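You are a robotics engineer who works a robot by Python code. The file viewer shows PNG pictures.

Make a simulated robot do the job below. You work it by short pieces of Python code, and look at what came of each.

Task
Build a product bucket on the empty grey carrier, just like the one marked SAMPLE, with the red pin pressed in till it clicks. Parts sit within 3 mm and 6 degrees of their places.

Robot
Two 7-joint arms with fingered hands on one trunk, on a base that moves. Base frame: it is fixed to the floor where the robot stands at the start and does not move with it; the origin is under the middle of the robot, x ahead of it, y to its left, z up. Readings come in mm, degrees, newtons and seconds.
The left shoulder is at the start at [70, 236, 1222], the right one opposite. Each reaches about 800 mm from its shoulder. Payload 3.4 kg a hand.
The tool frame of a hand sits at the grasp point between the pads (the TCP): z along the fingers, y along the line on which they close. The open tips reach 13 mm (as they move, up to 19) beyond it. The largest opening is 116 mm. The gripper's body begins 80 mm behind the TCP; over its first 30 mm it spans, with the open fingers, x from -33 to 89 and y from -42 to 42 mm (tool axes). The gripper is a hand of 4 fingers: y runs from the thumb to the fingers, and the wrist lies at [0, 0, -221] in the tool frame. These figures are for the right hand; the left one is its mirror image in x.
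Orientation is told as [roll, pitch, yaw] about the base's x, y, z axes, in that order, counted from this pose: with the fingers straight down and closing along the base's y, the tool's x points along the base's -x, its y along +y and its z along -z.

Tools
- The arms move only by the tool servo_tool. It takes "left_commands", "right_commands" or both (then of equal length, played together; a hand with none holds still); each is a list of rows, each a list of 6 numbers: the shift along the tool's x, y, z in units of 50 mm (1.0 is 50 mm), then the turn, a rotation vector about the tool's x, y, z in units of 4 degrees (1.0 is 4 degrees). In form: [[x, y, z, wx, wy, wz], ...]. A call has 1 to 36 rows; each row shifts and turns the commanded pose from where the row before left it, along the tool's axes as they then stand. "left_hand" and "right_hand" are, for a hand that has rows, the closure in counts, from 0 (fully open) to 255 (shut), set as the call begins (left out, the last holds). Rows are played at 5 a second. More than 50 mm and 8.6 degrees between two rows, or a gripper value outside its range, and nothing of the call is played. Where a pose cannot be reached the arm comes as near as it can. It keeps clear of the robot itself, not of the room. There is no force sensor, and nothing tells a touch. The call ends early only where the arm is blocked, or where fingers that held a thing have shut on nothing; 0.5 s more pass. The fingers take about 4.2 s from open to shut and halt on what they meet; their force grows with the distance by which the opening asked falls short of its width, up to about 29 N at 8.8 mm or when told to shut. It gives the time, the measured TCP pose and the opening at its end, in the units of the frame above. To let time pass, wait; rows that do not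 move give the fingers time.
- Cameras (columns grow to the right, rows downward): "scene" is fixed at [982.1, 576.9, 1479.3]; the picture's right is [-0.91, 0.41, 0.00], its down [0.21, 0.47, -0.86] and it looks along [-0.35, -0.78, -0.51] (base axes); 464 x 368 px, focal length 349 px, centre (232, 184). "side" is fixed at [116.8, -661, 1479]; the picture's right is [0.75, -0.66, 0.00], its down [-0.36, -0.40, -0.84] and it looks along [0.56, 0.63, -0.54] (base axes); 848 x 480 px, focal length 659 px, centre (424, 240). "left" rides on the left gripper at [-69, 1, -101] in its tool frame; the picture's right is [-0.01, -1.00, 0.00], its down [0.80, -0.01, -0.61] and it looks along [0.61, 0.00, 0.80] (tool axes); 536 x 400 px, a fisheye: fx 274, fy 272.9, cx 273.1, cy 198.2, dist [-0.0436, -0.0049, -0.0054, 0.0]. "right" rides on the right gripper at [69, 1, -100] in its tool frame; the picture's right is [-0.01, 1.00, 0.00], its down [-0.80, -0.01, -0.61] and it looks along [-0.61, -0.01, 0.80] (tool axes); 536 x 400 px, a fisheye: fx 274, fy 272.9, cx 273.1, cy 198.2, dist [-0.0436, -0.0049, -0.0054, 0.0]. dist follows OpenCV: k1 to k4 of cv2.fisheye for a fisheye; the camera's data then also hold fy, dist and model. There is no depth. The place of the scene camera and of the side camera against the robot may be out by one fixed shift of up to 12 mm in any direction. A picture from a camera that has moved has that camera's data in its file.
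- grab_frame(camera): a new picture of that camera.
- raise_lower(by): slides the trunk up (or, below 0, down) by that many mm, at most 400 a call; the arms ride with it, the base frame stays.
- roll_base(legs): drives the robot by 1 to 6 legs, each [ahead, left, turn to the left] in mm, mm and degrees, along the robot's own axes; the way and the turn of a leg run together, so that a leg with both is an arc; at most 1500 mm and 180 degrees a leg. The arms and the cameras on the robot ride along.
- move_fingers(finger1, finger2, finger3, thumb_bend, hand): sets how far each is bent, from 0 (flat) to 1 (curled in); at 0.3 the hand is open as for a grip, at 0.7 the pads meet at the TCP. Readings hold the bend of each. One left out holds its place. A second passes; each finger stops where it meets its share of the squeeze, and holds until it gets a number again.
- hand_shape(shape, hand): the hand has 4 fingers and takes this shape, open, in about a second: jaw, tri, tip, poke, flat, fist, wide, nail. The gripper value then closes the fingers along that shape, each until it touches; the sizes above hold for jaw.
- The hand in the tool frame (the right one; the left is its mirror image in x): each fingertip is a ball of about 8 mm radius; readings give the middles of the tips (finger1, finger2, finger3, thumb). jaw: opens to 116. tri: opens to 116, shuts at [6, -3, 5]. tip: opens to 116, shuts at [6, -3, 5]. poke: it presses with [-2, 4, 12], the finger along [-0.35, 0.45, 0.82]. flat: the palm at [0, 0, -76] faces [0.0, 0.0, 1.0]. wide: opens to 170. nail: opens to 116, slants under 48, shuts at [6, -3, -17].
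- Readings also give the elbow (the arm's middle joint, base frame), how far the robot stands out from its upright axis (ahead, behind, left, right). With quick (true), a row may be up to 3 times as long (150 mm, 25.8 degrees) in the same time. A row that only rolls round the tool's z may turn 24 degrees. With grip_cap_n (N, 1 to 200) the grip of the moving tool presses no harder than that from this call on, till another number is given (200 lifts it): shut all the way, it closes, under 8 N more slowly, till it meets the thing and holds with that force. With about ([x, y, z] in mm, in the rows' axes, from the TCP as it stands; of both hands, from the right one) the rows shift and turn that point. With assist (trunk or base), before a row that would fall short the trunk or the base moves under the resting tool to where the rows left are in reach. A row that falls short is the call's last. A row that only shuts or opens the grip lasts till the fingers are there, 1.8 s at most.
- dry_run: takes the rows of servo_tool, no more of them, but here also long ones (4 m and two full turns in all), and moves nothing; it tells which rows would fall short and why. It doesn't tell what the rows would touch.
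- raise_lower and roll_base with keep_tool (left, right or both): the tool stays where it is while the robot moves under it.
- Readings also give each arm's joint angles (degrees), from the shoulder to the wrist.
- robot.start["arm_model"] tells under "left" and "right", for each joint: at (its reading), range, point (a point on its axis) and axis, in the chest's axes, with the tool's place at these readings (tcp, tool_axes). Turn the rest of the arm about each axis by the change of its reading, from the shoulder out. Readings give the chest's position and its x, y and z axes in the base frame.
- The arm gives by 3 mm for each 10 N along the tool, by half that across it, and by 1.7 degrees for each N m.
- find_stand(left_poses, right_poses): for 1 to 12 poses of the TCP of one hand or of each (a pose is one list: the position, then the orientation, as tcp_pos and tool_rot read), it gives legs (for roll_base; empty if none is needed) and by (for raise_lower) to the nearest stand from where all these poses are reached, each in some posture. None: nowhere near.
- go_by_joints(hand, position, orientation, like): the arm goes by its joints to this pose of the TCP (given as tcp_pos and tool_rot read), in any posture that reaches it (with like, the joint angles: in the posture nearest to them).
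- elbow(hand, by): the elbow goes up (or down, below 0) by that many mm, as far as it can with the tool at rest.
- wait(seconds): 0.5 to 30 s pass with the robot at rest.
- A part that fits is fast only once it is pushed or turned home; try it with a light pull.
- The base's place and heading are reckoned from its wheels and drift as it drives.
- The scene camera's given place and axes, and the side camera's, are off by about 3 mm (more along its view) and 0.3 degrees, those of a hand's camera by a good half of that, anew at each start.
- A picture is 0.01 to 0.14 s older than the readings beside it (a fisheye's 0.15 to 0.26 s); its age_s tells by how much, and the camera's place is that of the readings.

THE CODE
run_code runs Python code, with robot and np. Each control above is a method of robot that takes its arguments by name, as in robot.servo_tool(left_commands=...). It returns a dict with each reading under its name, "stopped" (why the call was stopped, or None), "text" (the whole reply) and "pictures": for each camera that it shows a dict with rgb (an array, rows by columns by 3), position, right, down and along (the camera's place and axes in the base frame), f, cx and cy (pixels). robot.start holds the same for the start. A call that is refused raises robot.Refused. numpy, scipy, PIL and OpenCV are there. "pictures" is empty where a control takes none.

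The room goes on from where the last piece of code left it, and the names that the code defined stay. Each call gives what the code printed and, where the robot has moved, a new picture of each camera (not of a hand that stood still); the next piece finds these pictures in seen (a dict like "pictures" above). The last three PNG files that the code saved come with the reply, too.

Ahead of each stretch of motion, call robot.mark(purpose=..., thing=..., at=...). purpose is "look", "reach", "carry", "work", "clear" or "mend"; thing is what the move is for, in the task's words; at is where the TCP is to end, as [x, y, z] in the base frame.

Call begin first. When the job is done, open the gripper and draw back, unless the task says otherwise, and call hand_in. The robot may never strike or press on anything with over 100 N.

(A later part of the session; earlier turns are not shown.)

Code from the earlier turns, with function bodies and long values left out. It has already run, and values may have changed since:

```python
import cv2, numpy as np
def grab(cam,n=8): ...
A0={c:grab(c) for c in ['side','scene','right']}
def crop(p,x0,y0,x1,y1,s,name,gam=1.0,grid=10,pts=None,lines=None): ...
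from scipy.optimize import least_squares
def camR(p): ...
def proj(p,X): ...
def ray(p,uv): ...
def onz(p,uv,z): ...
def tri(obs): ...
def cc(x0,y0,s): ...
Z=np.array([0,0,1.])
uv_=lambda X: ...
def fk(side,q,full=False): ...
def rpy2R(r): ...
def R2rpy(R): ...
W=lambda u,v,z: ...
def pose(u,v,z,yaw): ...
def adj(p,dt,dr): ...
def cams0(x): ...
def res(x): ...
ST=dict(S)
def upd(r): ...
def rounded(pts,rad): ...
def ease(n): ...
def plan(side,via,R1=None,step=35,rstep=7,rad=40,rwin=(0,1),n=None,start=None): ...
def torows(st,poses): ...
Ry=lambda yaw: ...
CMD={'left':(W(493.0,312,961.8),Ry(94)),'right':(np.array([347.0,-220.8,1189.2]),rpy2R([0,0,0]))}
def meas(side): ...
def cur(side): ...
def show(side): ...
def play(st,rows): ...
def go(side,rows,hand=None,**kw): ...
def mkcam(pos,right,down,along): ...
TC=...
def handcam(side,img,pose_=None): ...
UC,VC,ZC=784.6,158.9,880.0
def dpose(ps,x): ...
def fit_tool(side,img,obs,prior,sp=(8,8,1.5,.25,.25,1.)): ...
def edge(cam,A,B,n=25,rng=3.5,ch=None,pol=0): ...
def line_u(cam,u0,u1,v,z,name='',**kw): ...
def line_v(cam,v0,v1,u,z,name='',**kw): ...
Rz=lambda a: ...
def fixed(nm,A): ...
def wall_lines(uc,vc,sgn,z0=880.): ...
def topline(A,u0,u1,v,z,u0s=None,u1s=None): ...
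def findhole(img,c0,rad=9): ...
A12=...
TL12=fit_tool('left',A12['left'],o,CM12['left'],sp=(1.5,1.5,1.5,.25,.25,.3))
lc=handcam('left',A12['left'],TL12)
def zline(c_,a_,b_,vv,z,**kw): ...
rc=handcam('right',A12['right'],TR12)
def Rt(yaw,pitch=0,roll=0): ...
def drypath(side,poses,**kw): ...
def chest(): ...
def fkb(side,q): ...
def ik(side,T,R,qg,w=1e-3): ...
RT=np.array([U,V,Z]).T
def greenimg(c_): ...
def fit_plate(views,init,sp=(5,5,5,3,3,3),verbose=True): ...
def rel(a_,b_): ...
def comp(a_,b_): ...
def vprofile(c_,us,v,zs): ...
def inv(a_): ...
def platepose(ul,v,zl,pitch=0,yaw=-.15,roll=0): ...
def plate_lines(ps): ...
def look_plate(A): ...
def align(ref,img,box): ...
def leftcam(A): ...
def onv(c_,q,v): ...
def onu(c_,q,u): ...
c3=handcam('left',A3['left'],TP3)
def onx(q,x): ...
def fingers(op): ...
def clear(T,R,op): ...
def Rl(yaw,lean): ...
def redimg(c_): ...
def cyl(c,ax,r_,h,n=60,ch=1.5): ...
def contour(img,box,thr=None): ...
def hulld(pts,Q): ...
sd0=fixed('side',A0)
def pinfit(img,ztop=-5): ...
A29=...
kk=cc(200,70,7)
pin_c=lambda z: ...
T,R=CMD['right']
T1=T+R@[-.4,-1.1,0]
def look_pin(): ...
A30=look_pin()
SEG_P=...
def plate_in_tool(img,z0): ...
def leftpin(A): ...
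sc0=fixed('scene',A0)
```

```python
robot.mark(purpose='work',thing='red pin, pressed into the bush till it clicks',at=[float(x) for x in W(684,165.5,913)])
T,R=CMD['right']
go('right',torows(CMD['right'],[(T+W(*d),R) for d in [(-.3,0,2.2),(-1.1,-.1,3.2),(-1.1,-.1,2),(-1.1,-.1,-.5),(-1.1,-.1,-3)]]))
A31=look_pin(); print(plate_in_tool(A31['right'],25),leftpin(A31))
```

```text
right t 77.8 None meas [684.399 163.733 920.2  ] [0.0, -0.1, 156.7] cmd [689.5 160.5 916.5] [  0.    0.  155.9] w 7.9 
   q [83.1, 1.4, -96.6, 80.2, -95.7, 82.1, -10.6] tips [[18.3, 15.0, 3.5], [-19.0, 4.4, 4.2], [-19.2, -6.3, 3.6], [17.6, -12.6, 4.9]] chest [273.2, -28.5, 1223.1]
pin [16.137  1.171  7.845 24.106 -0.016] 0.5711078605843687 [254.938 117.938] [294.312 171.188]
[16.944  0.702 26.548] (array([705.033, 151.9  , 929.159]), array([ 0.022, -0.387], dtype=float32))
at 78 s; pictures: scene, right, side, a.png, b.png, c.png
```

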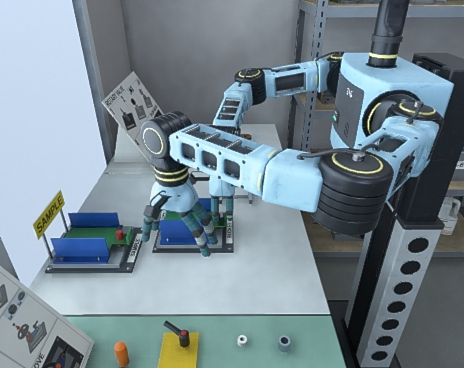

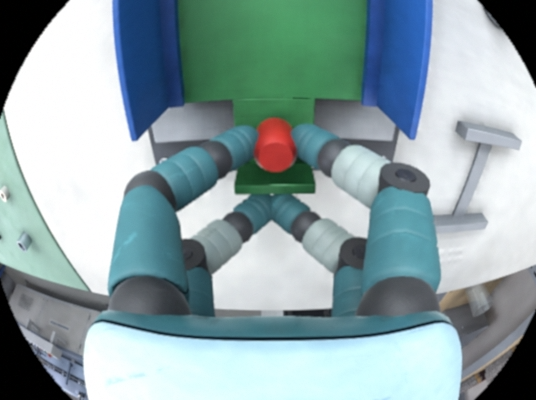

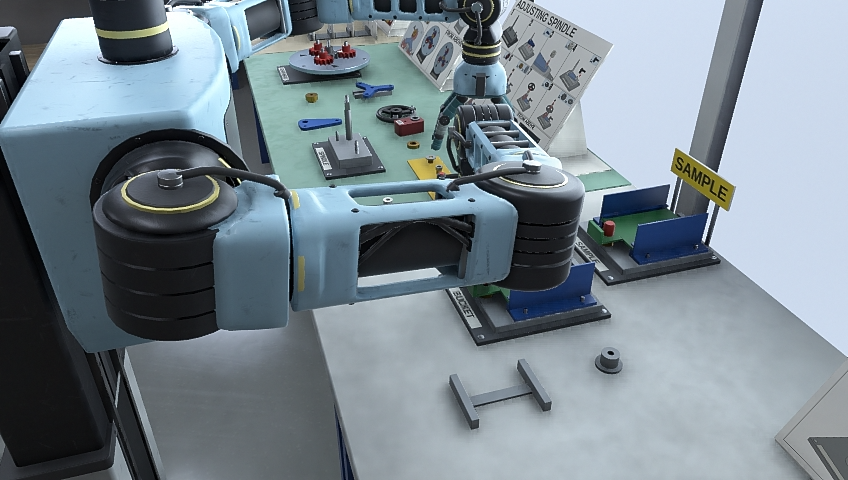

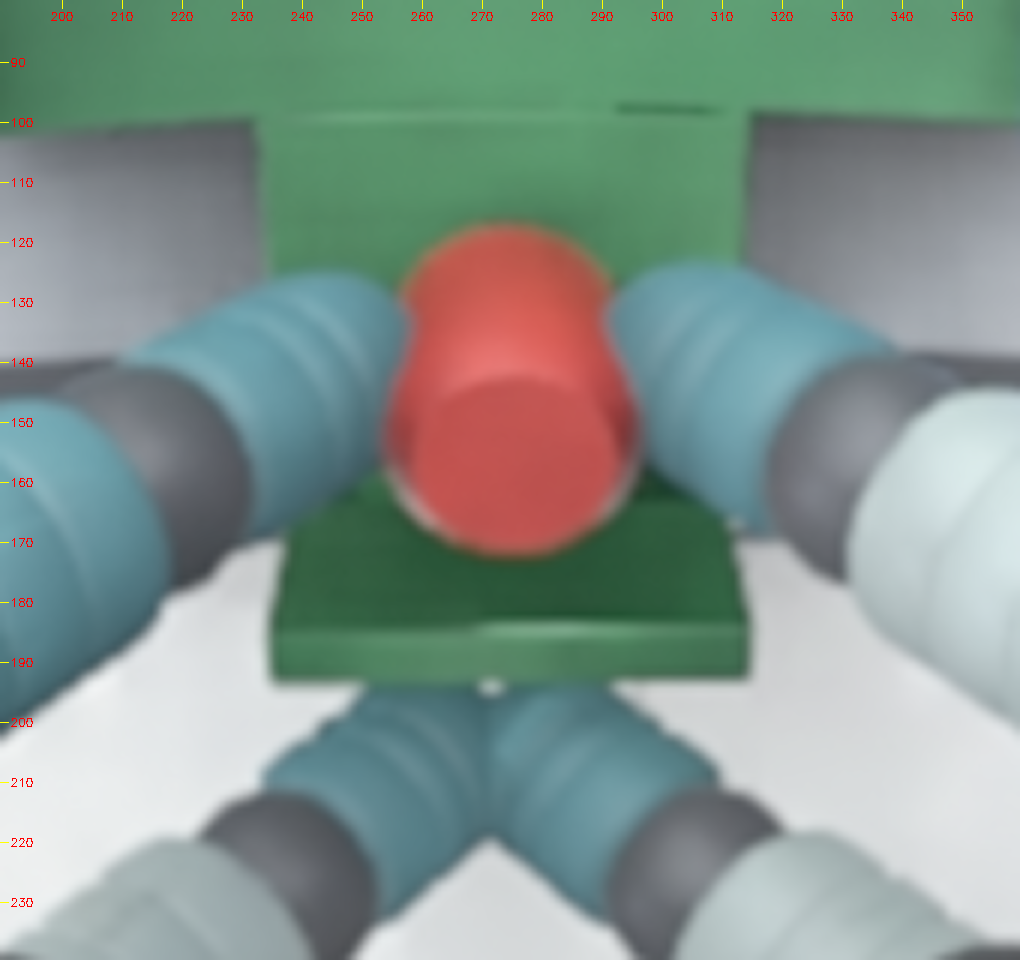

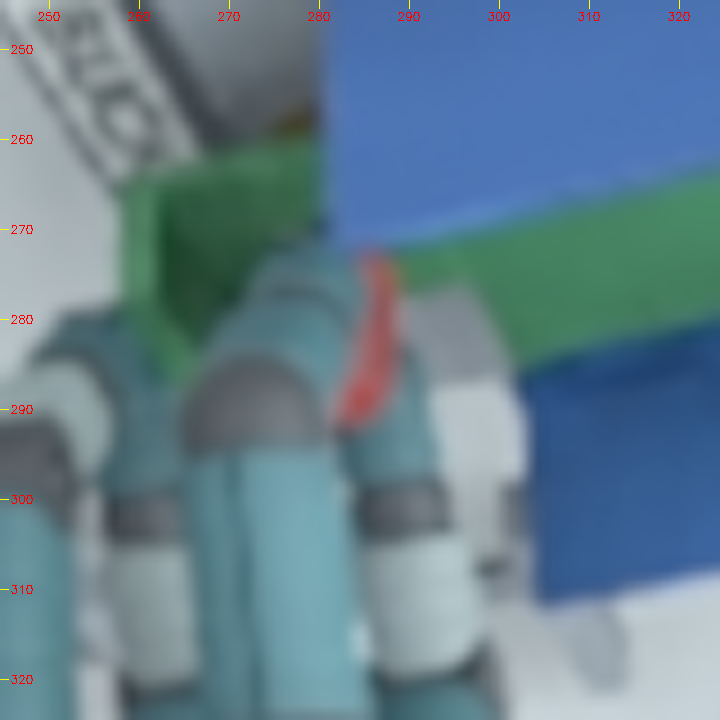

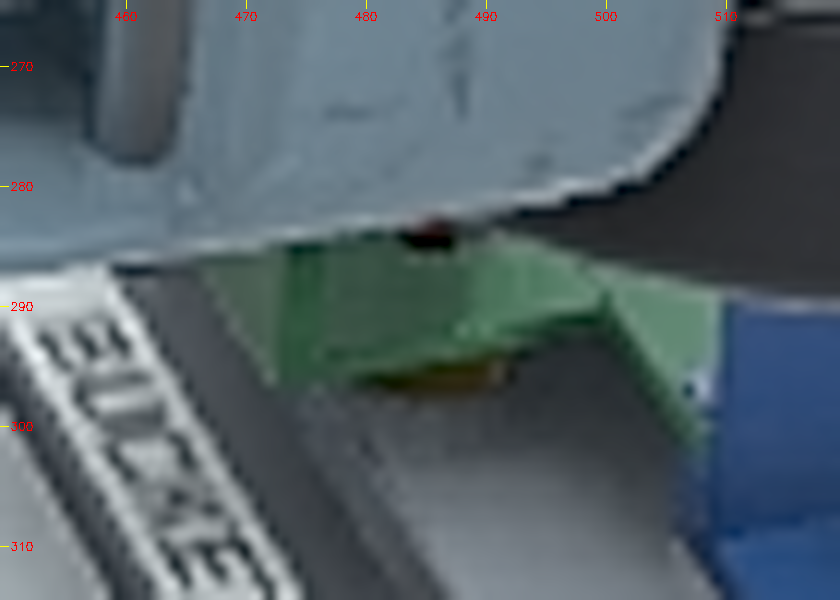

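```python
T,R=CMD['right']
go('right',torows(CMD['right'],[(T+W(*d),R) for d in [(.4,0,-1.3),(.8,.1,-3),(1,.1,-4.5)]]))
A32=look_pin(); print(plate_in_tool(A32['right'],22),leftpin(A32))
```

```text
right t 78.5 None meas [684.224 164.86  918.2  ] [-0.1, 0.0, 156.7] cmd [690.5 160.6 912. ] [  0.    0.  155.9] w 8.1 
   q [82.9, 1.3, -96.8, 79.8, -95.9, 81.9, -10.7] tips [[19.0, 13.5, 3.9], [-19.0, 4.4, 4.2], [-19.2, -6.3, 3.6], [17.6, -12.6, 4.9]] chest [272.3, -28.3, 1223.2]
pin [15.94   1.12   7.845 23.774 -0.02 ] 0.5874614733621001 [254.438 118.438] [294.188 171.688]
[16.839  0.835 22.269] (array([705.  , 151.9 , 925.25]), array([-0.001, -0.355], dtype=float32))
at 79 s; pictures: scene, side, a.png, b.png, c.png
```

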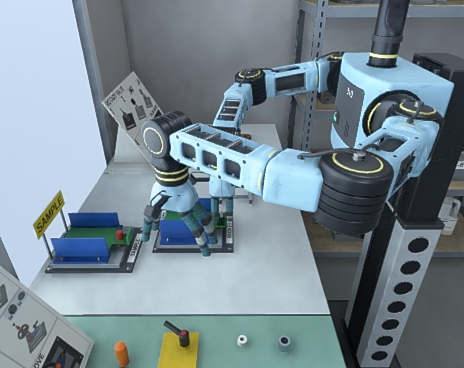

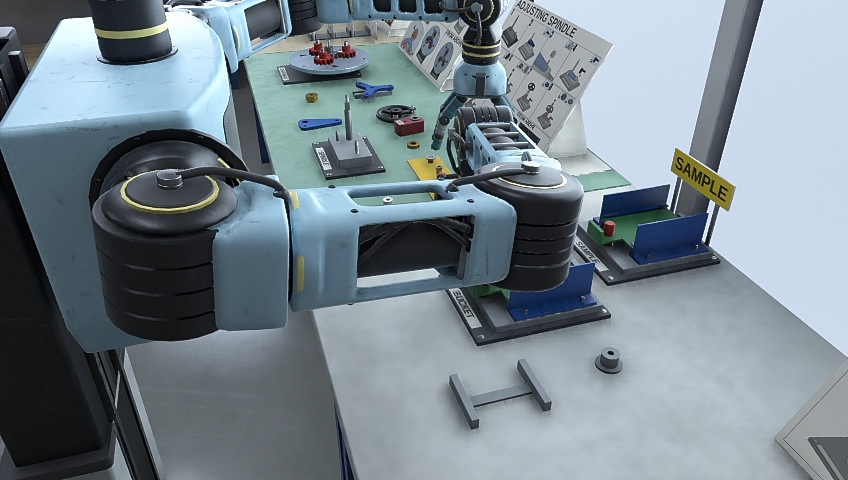

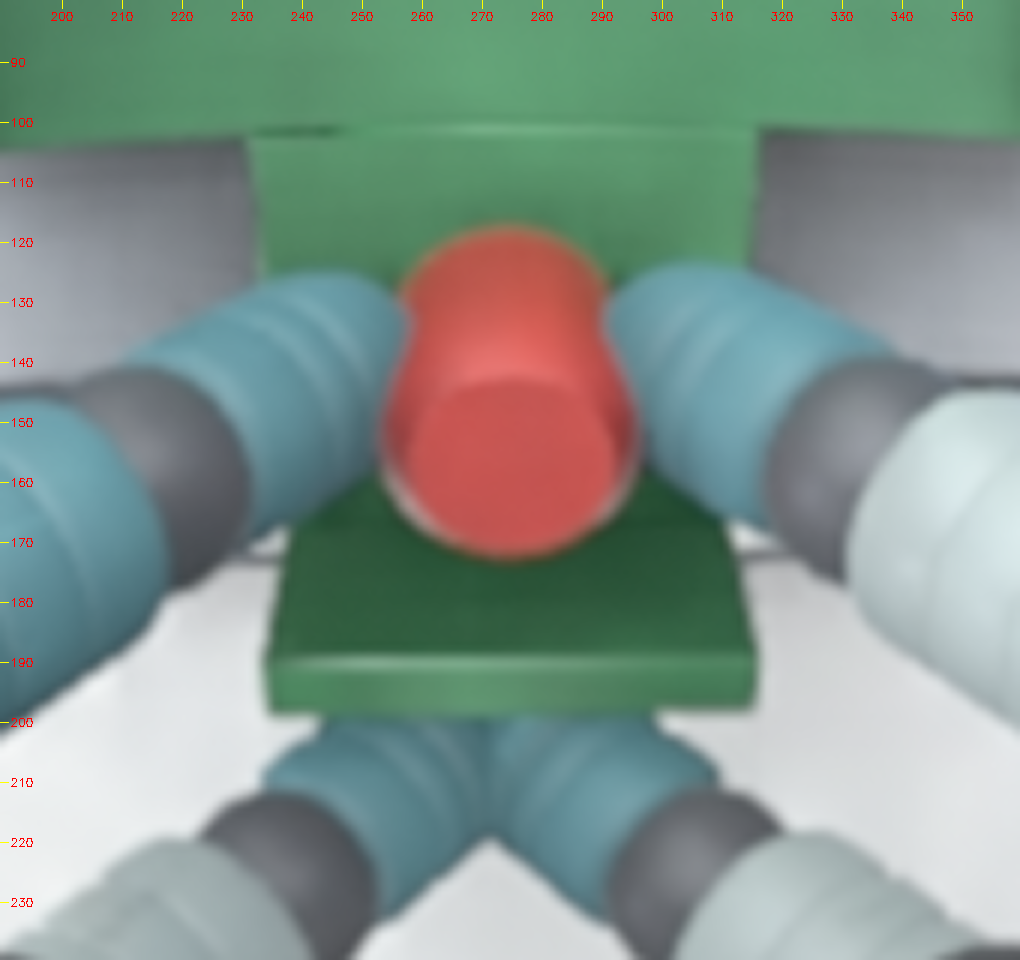

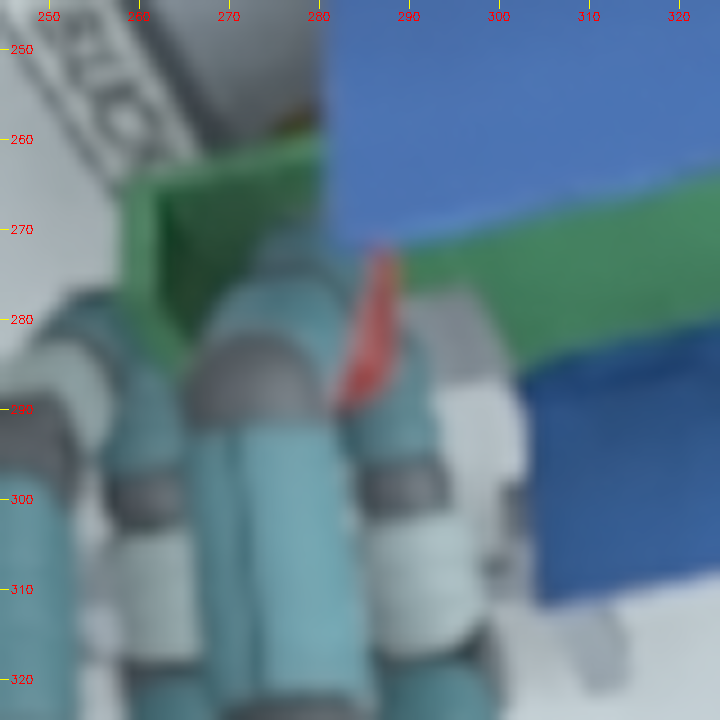

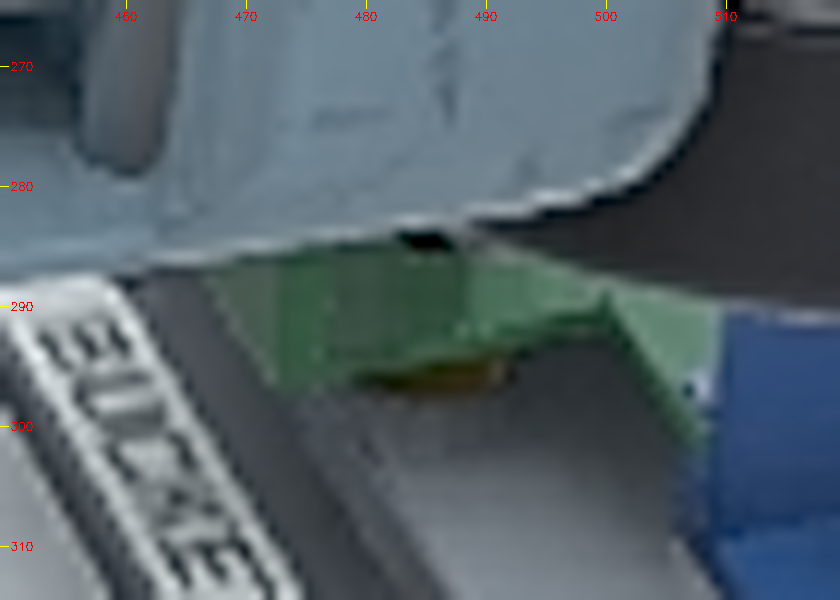

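```python
T,R=CMD['right']
go('right',torows(CMD['right'],[(T+W(*d),R) for d in [(.1,0,-1.5),(.3,0,-3.5),(.5,0,-5.5),(.6,0,-7.5)]]))
A33=look_pin(); print(plate_in_tool(A33['right'],17),leftpin(A33))
```

```text
right t 79.6 None meas [684.118 166.565 912.4  ] [-0.1, 0.1, 156.5] cmd [691.1 160.6 904.5] [  0.    0.  155.9] w 8.7 
   q [82.3, 1.0, -97.3, 79.1, -96.4, 81.2, -11.0] tips [[19.0, 13.5, 3.9], [-19.0, 4.4, 4.2], [-19.2, -6.3, 3.6], [17.6, -12.6, 4.9]] chest [271.1, -28.7, 1223.9]
pin [15.719  0.698  7.883 22.032  0.011] 0.6902317299524137 [253.688 120.062] [293.688 172.062]
[16.41   1.048 15.718] (array([705.195, 151.9  , 919.136]), array([ 0.091, -0.41 ], dtype=float32))
at 80 s; pictures: scene, right, side, a.png, b.png, c.png
```

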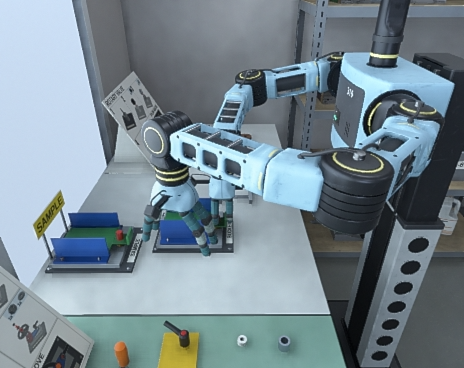

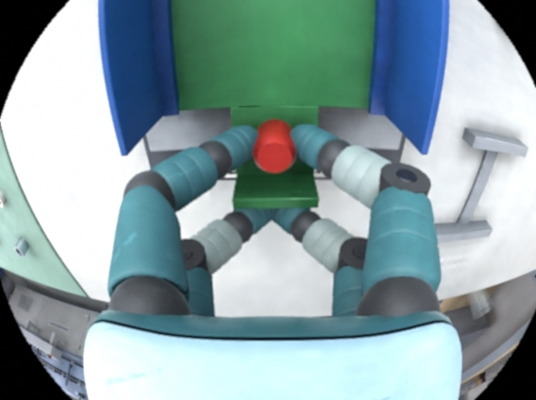

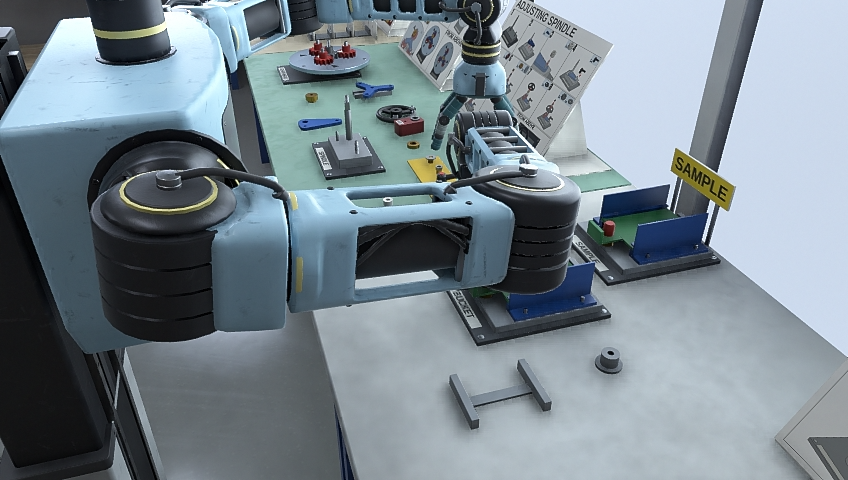

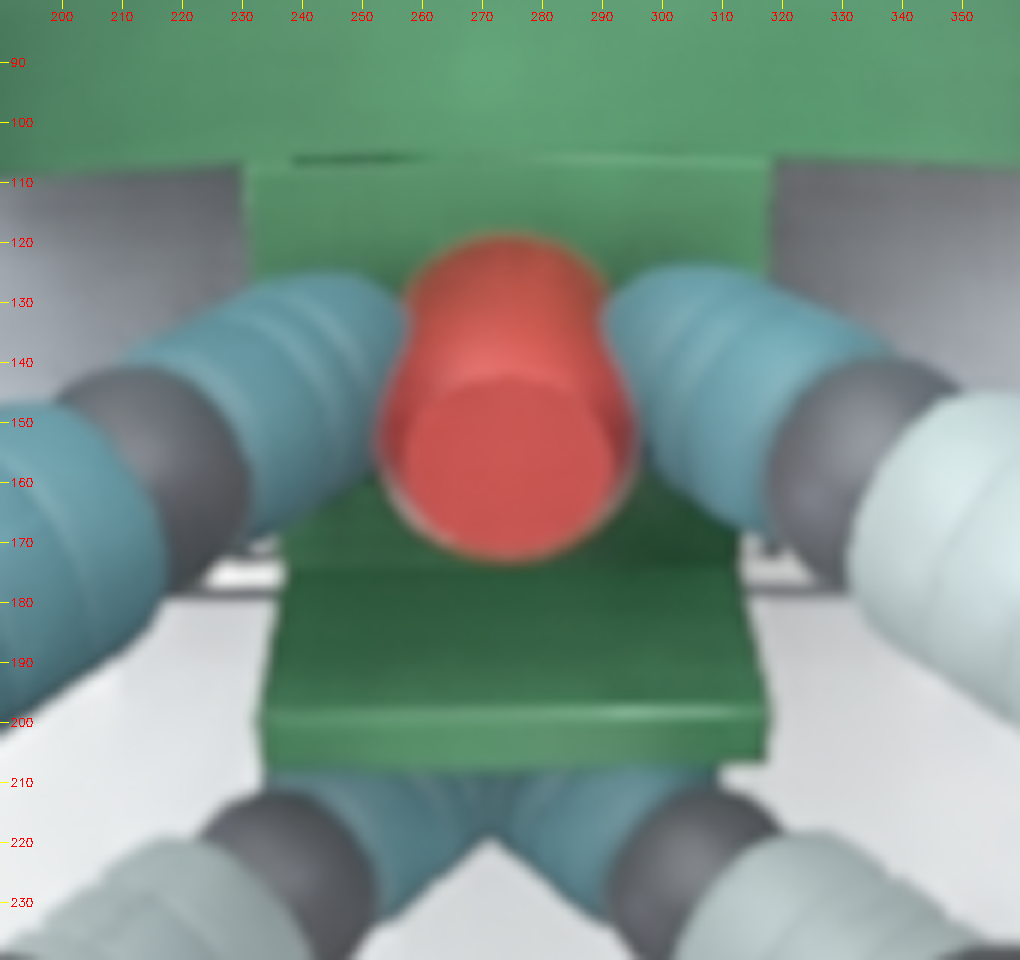

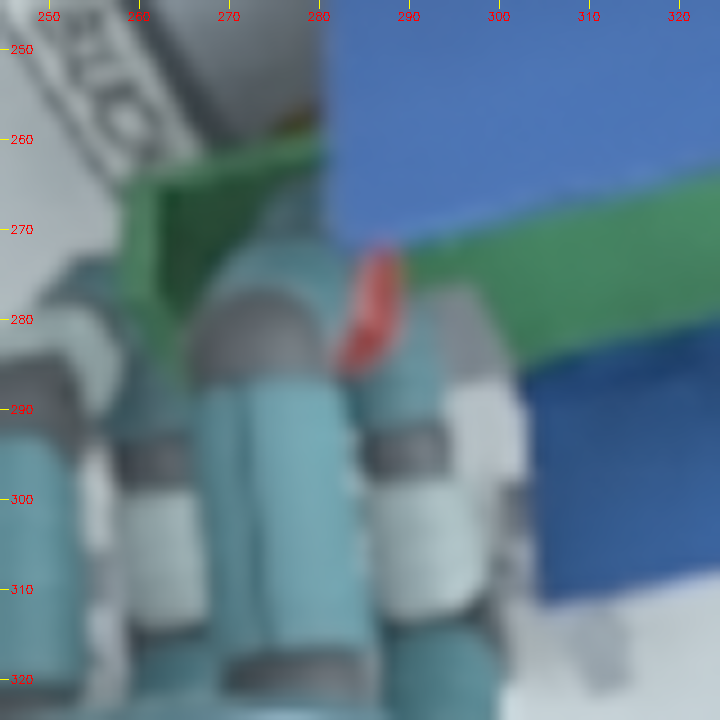

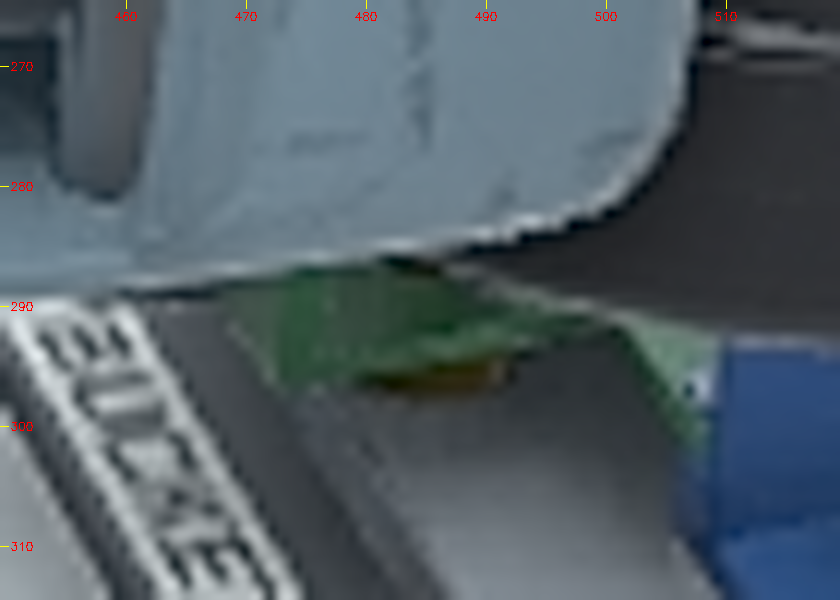

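```python
T,R=CMD['right']
go('right',torows(CMD['right'],[(T+W(*d),R) for d in [(.1,0,-1.2),(.3,0,-2.4)]]))
A34=look_pin(); print(plate_in_tool(A34['right'],15),leftpin(A34))
for nm,c_,box in [('left',lc,(445,172,475,205)),('scene',sc0,(110,224,128,243)),('side',sd0,(598,215,620,242))]:
    Q=contour(redimg(c_),box)
    if nm=='left': Q=Q[Q[:,0]>459]
    so=least_squares(lambda x:hulld(proj(c_,cyl(W(x[0],228.2,x[1]),[0,0,-1],x[2],x[1]-897.7)),Q),[949,919,8],loss='soft_l1',f_scale=.3); print('sample',nm,so.x,np.std(so.fun))
```

```text
right t 80.1 None meas [684.169 166.697 912.2  ] [-0.2, 0.2, 156.5] cmd [691.4 160.6 902.1] [  0.    0.  155.9] w 9.0 
   q [82.2, 0.9, -97.3, 79.1, -96.5, 81.1, -11.0] tips [[19.4, 14.8, 4.0], [-19.0, 4.4, 4.2], [-19.2, -6.3, 3.6], [17.6, -12.6, 4.9]] chest [270.9, -28.7, 1223.8]
pin [15.538  1.018  7.943 21.999  0.001] 0.6380780060264565 [254.438 120.438] [294.188 172.688]
[16.437  1.094 15.06 ] (array([705.076, 151.9  , 918.954]), array([ 0.294, -0.67 ], dtype=float32))
sample left [948.63  919.605   8.553] 0.2044673634061939
sample scene [950.067 922.018   6.348] 0.34759113801260383
sample side [949.531 920.628   7.406] 0.8015681235181905
at 80 s; pictures: scene, side, a.png, b.png, c.png
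```

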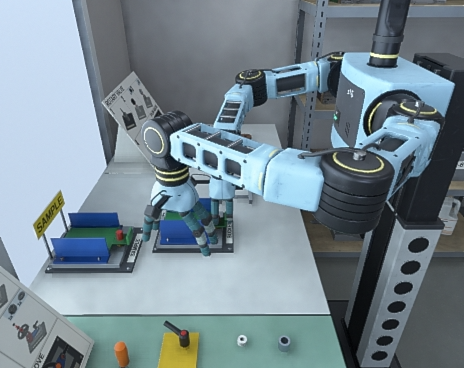

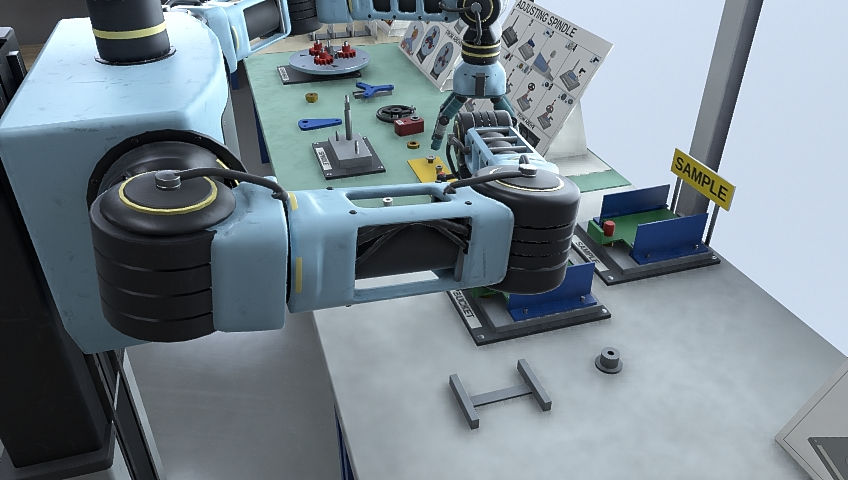

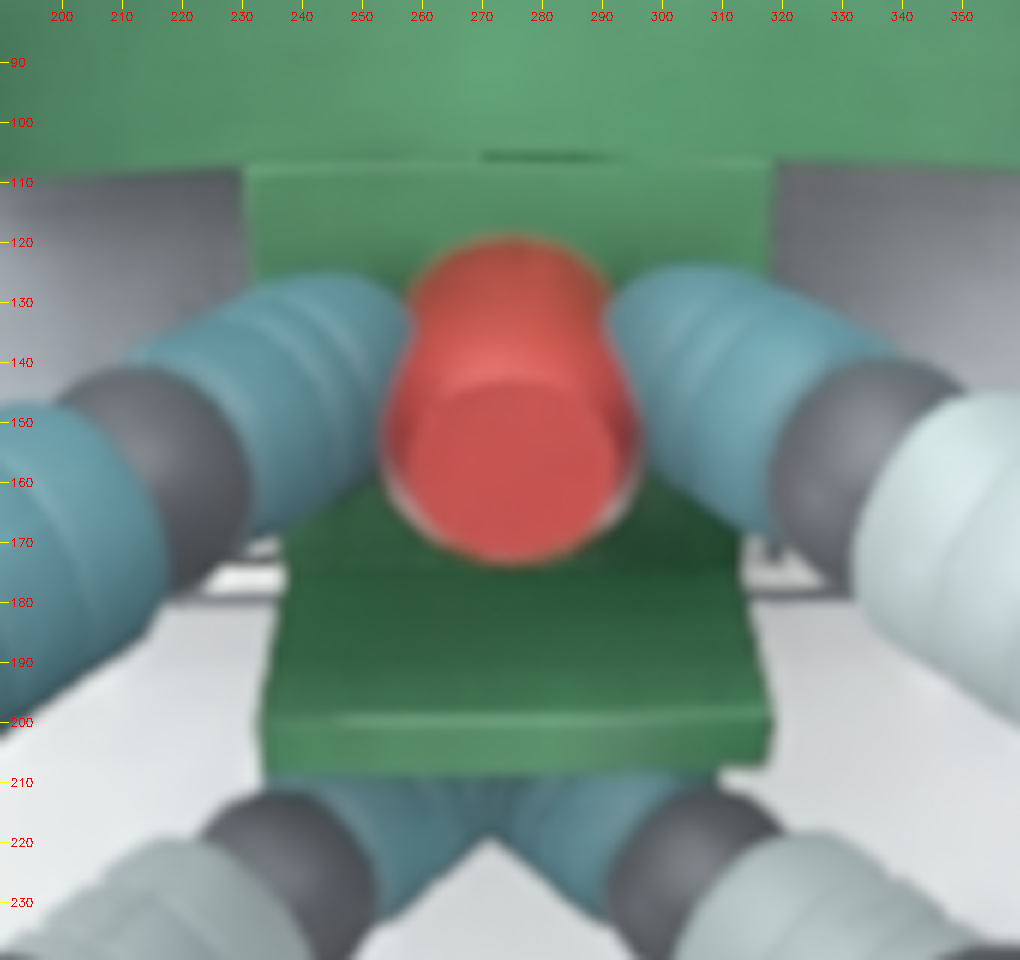

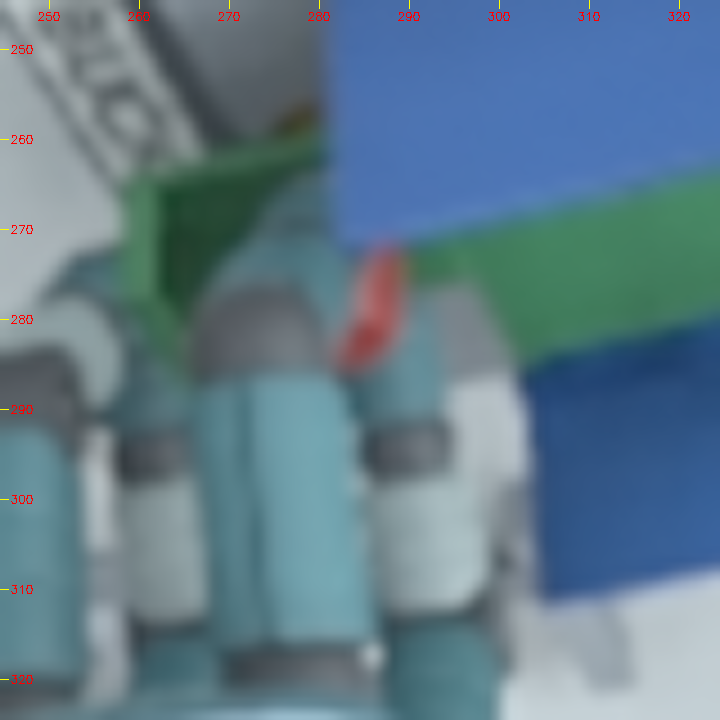

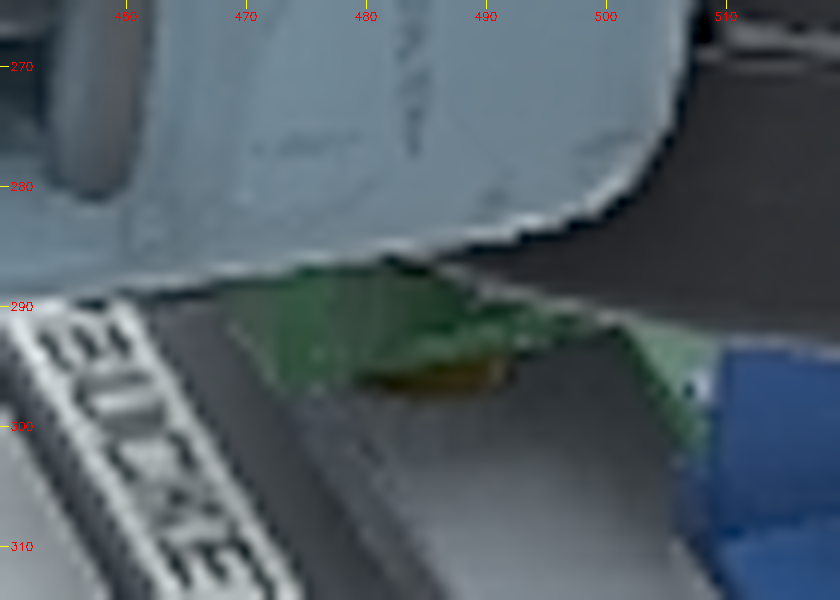

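```python
robot.mark(purpose='work',thing='red pin, light pull to check that it holds',at=[float(x) for x in W(684.3,166,914)])
R=CMD['right'][1]
go('right',torows(CMD['right'],[(W(*d),R) for d in [(691,160.6,905),(690.4,160.6,908.5),(690,160.6,910.5),(689.9,160.6,911.9)]]))
A35=look_pin(); print(plate_in_tool(A35['right'],16),leftpin(A35))
```

```text
right t 81.2 None meas [683.652 166.137 913.4  ] [0.2, 0.0, 156.6] cmd [689.9 160.6 911.9] [  0.    0.  155.9] w 8.3 
   q [82.5, 1.3, -97.1, 79.7, -96.2, 81.5, -10.8] tips [[19.4, 14.8, 4.0], [-19.0, 4.4, 4.2], [-19.2, -6.3, 3.6], [17.6, -12.6, 4.9]] chest [273.0, -27.4, 1222.4]
pin [15.978  1.26   7.788 22.417  0.003] 0.6140518772210907 [255.312 119.438] [294.562 171.312]
[16.517  1.289 16.201] (array([705.612, 151.9  , 918.868]), array([-0.202,  0.147], dtype=float32))
at 81 s; pictures: scene, side, a.png, b.png, c.png
```

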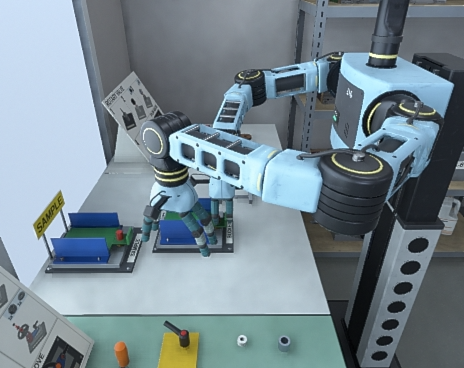

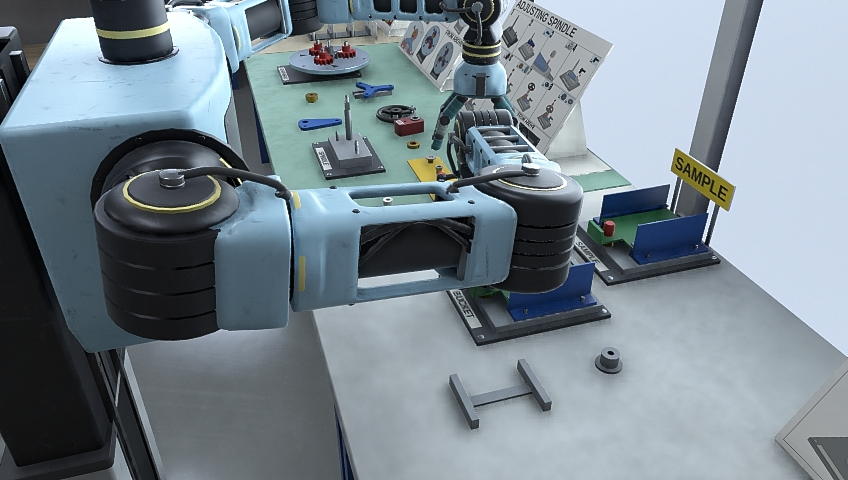

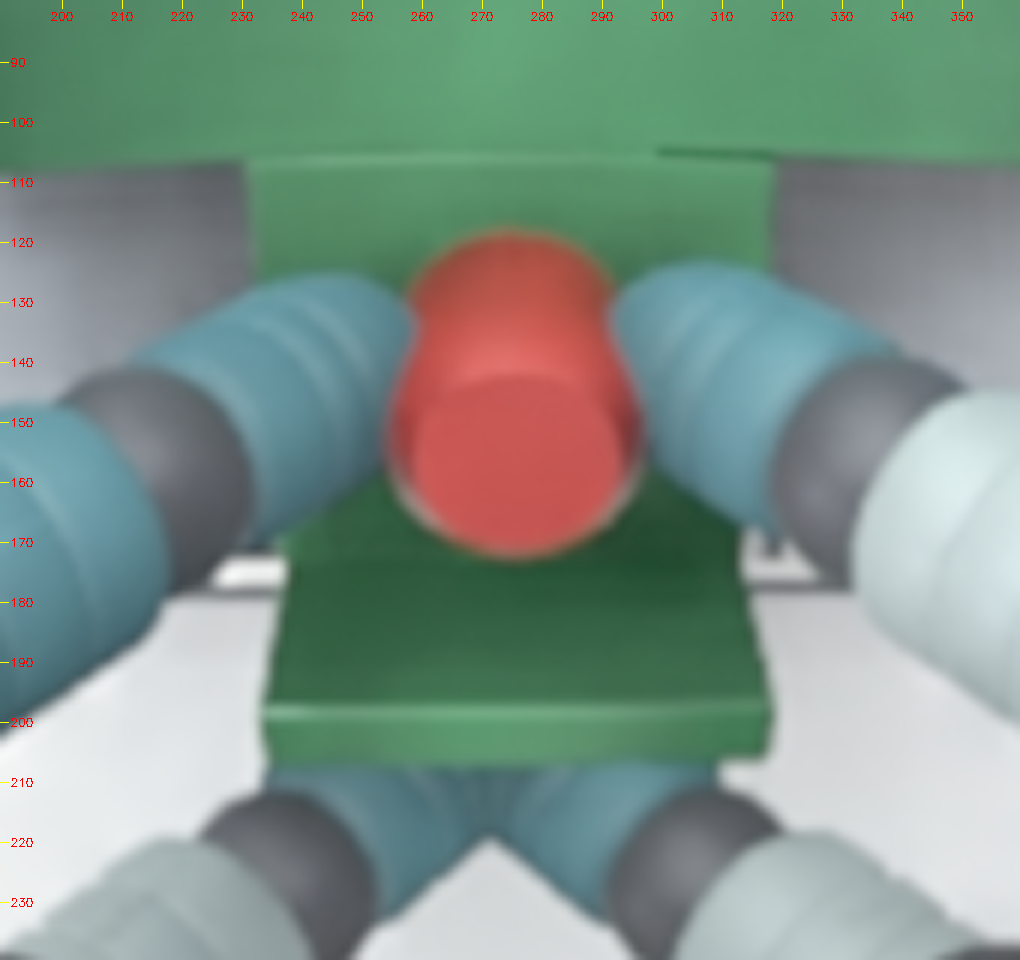

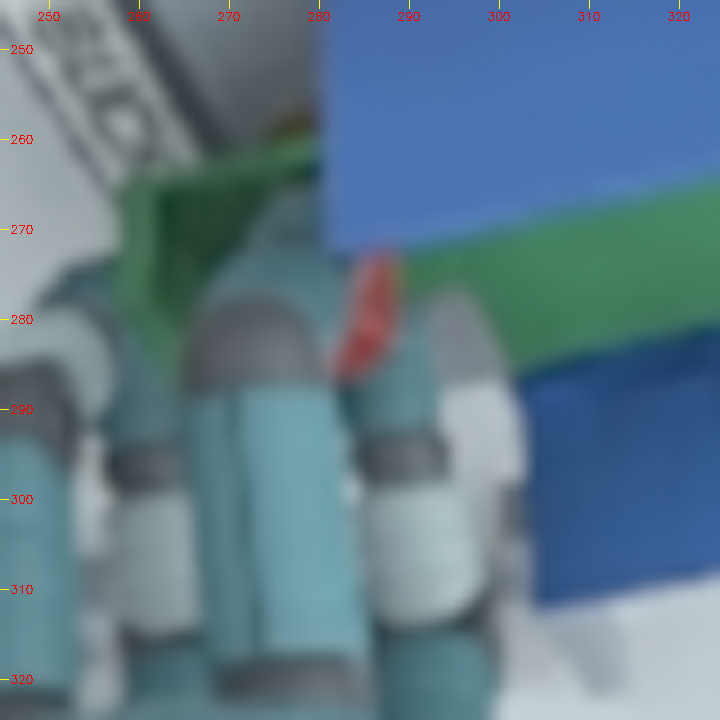

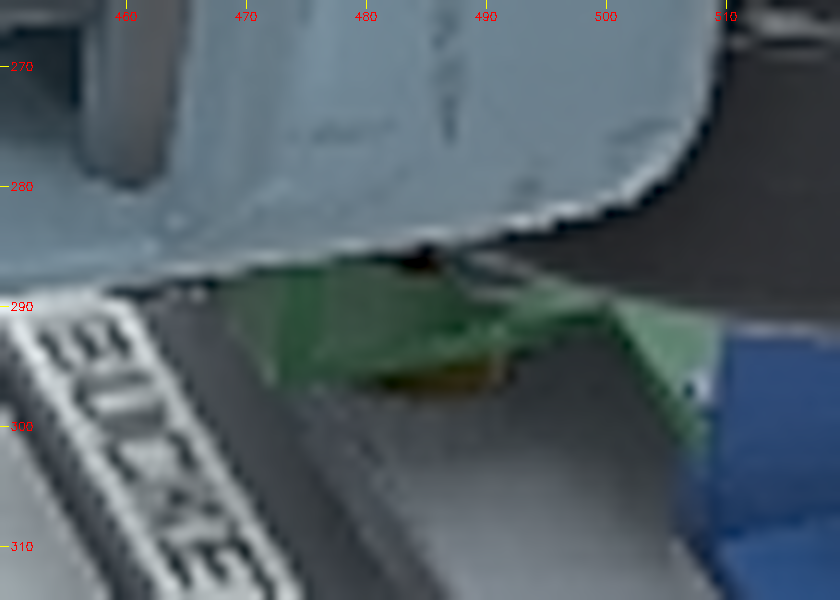

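```python
T,R=CMD['right']
go('right',torows(CMD['right'],[(T+Z*.9,R),(T+Z*1.6,R)]))
A36=look_pin(); print(plate_in_tool(A36['right'],16),leftpin(A36))
```

```text
right t 81.7 None meas [683.611 166.229 913.7  ] [0.2, -0.1, 156.6] cmd [689.9 160.6 913.5] [  0.    0.  155.9] w 8.3 
   q [82.5, 1.2, -97.1, 79.6, -96.1, 81.6, -10.8] tips [[19.4, 14.8, 4.0], [-19.0, 4.4, 4.2], [-19.2, -6.3, 3.6], [17.6, -12.6, 4.9]] chest [273.1, -27.7, 1222.5]
pin [16.147  1.23   7.689 23.183 -0.007] 0.5170106604620722 [255.812 118.812] [294.188 170.938]
[16.591  1.139 16.658] (array([705.543, 151.9  , 918.828]), array([-0.271, -0.263], dtype=float32))
at 82 s; pictures: scene, side, a.png, b.png, c.png
```

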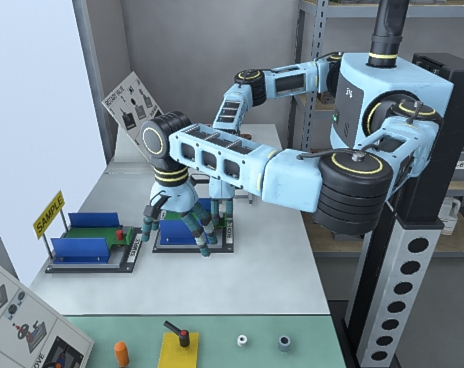

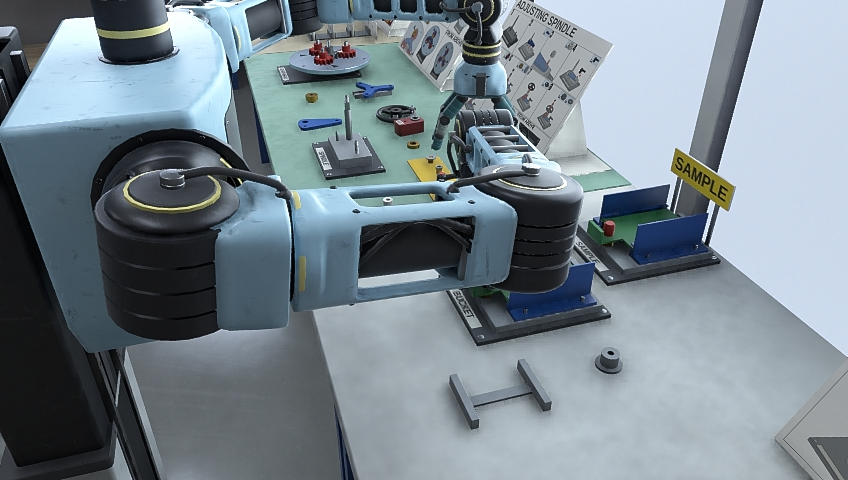

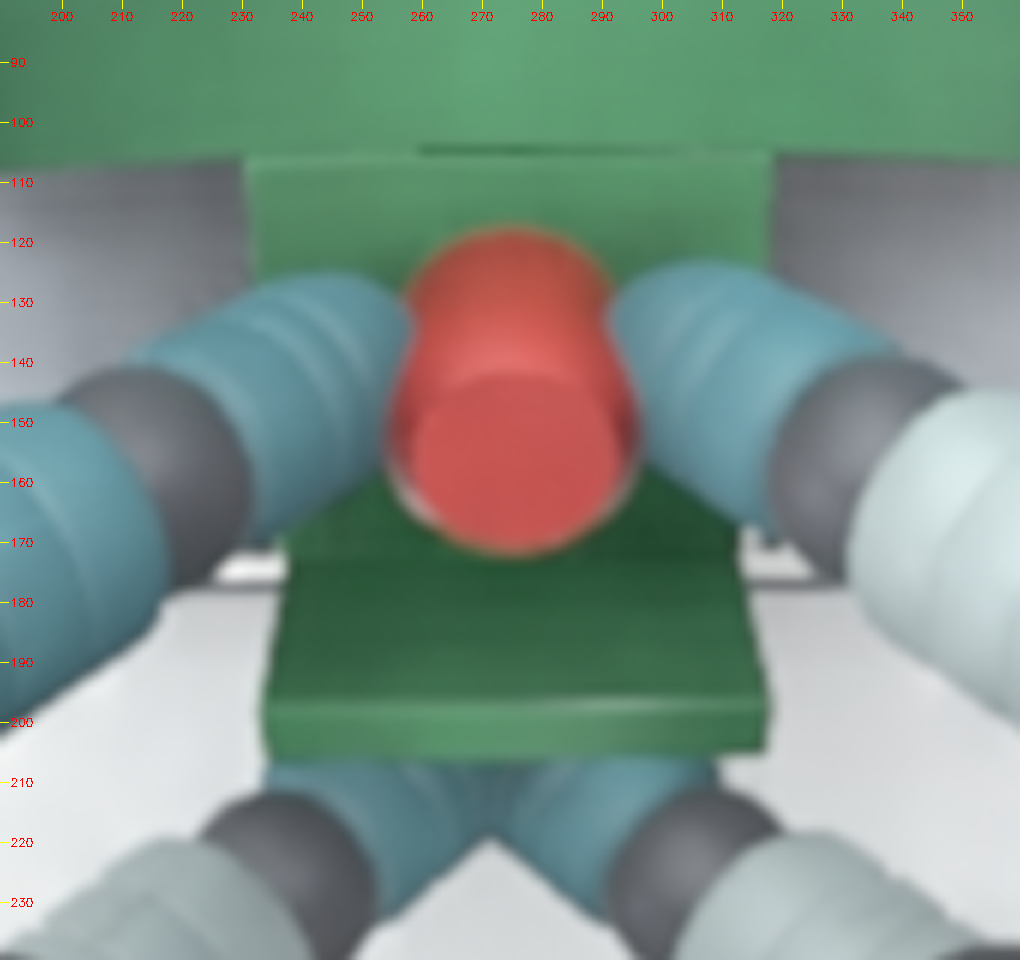

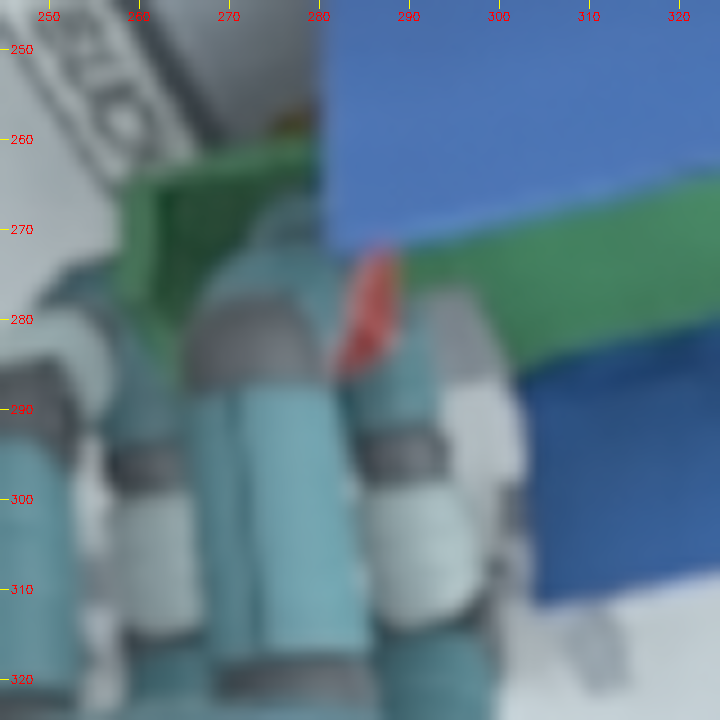

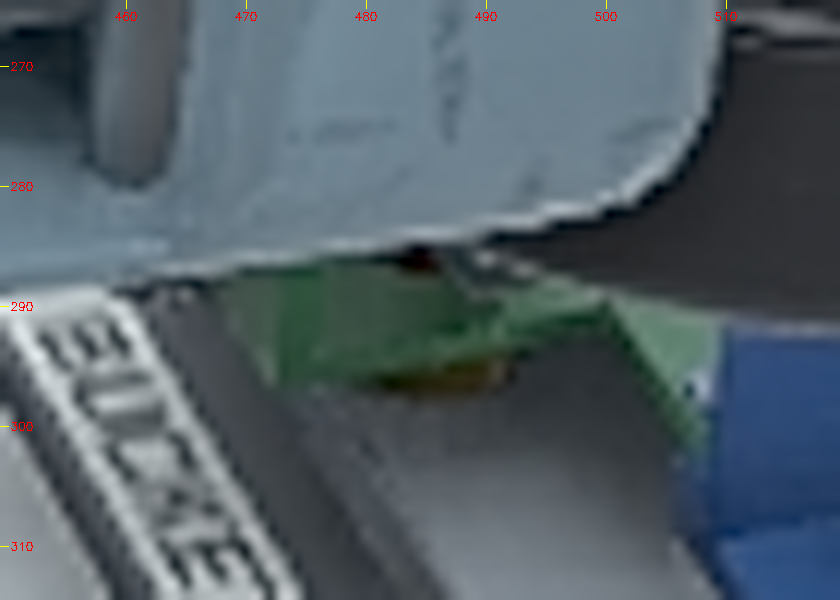

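```python
robot.mark(purpose='clear',thing='red pin and the finished bucket',at=[float(x) for x in W(659,165,1086)])
T,R=CMD['right']
go('right',torows(CMD['right'],[(T-Z*.6,R),(T-Z*1.2,R),(T-Z*1.2,R)]),hand=192,grip_cap_n=200)
ft=np.array(ST['right_fingertips'])
if ft[0,1]-ft[3,1]>37:
    p=CMD['right'][0]
    poses=[(p+Z*z_,R) for z_ in (4,14,32,56)]
    go('right',torows(CMD['right'],poses))
    p=CMD['right'][0]
    go('right',plan('right',[p+Z*40,W(665,160,1085)],step=35),hand=0)
    A37={c_:grab(c_) for c_ in ['right','side','left','scene']}
    crop(A37['side'],430,170,730,350,5,'a.png',0.7,grid=20)
    crop(A37['left'],220,85,536,320,4,'b.png',0.7,grid=20)
    crop(A37['scene'],35,185,245,280,6,'c.png',0.7,grid=20)
    print(leftpin(A37))
```

```text
right t 83.2 None meas [682.85  166.217 912.7  ] [0.0, -0.4, 156.6] cmd [689.9 160.6 912.3] [  0.    0.  155.9] w 31.4 
   q [82.5, 1.2, -97.0, 79.8, -96.0, 81.6, -10.7] tips [[19.1, 22.1, 5.3], [-18.7, 24.5, 3.5], [-19.4, -22.5, 4.3], [17.9, -22.8, 3.6]] chest [272.9, -27.7, 1222.6]
right t 84.6 None meas [683.707 164.3   968.3  ] [0.0, -0.3, 156.6] cmd [689.9 160.6 968.3] [  0.    0.  155.9] w 30.9 
   q [87.5, 2.2, -92.8, 82.2, -92.1, 86.8, -10.1] tips [[19.1, 22.1, 5.3], [-18.5, 23.1, 4.1], [-19.4, -22.5, 4.3], [17.9, -22.8, 3.6]] chest [273.0, -27.7, 1222.6]
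right t 86.3 None meas [ 658.679  164.169 1084.8  ] [0.0, -0.3, 156.6] cmd [ 665.  160. 1085.] [  0.    0.  155.9] w 114.4 
   q [97.8, 2.9, -83.0, 86.5, -82.6, 97.7, -5.7] tips [[18.8, 66.3, 5.2], [-19.7, 66.1, 4.6], [-19.1, -66.3, 5.5], [17.9, -66.1, 4.0]] chest [272.8, -27.7, 1222.6]
(array([701.701, 151.9  , 920.053]), array([-0.209, -0.128], dtype=float32))
at 86 s; pictures: scene, right, side, a.png, b.png, c.png
```

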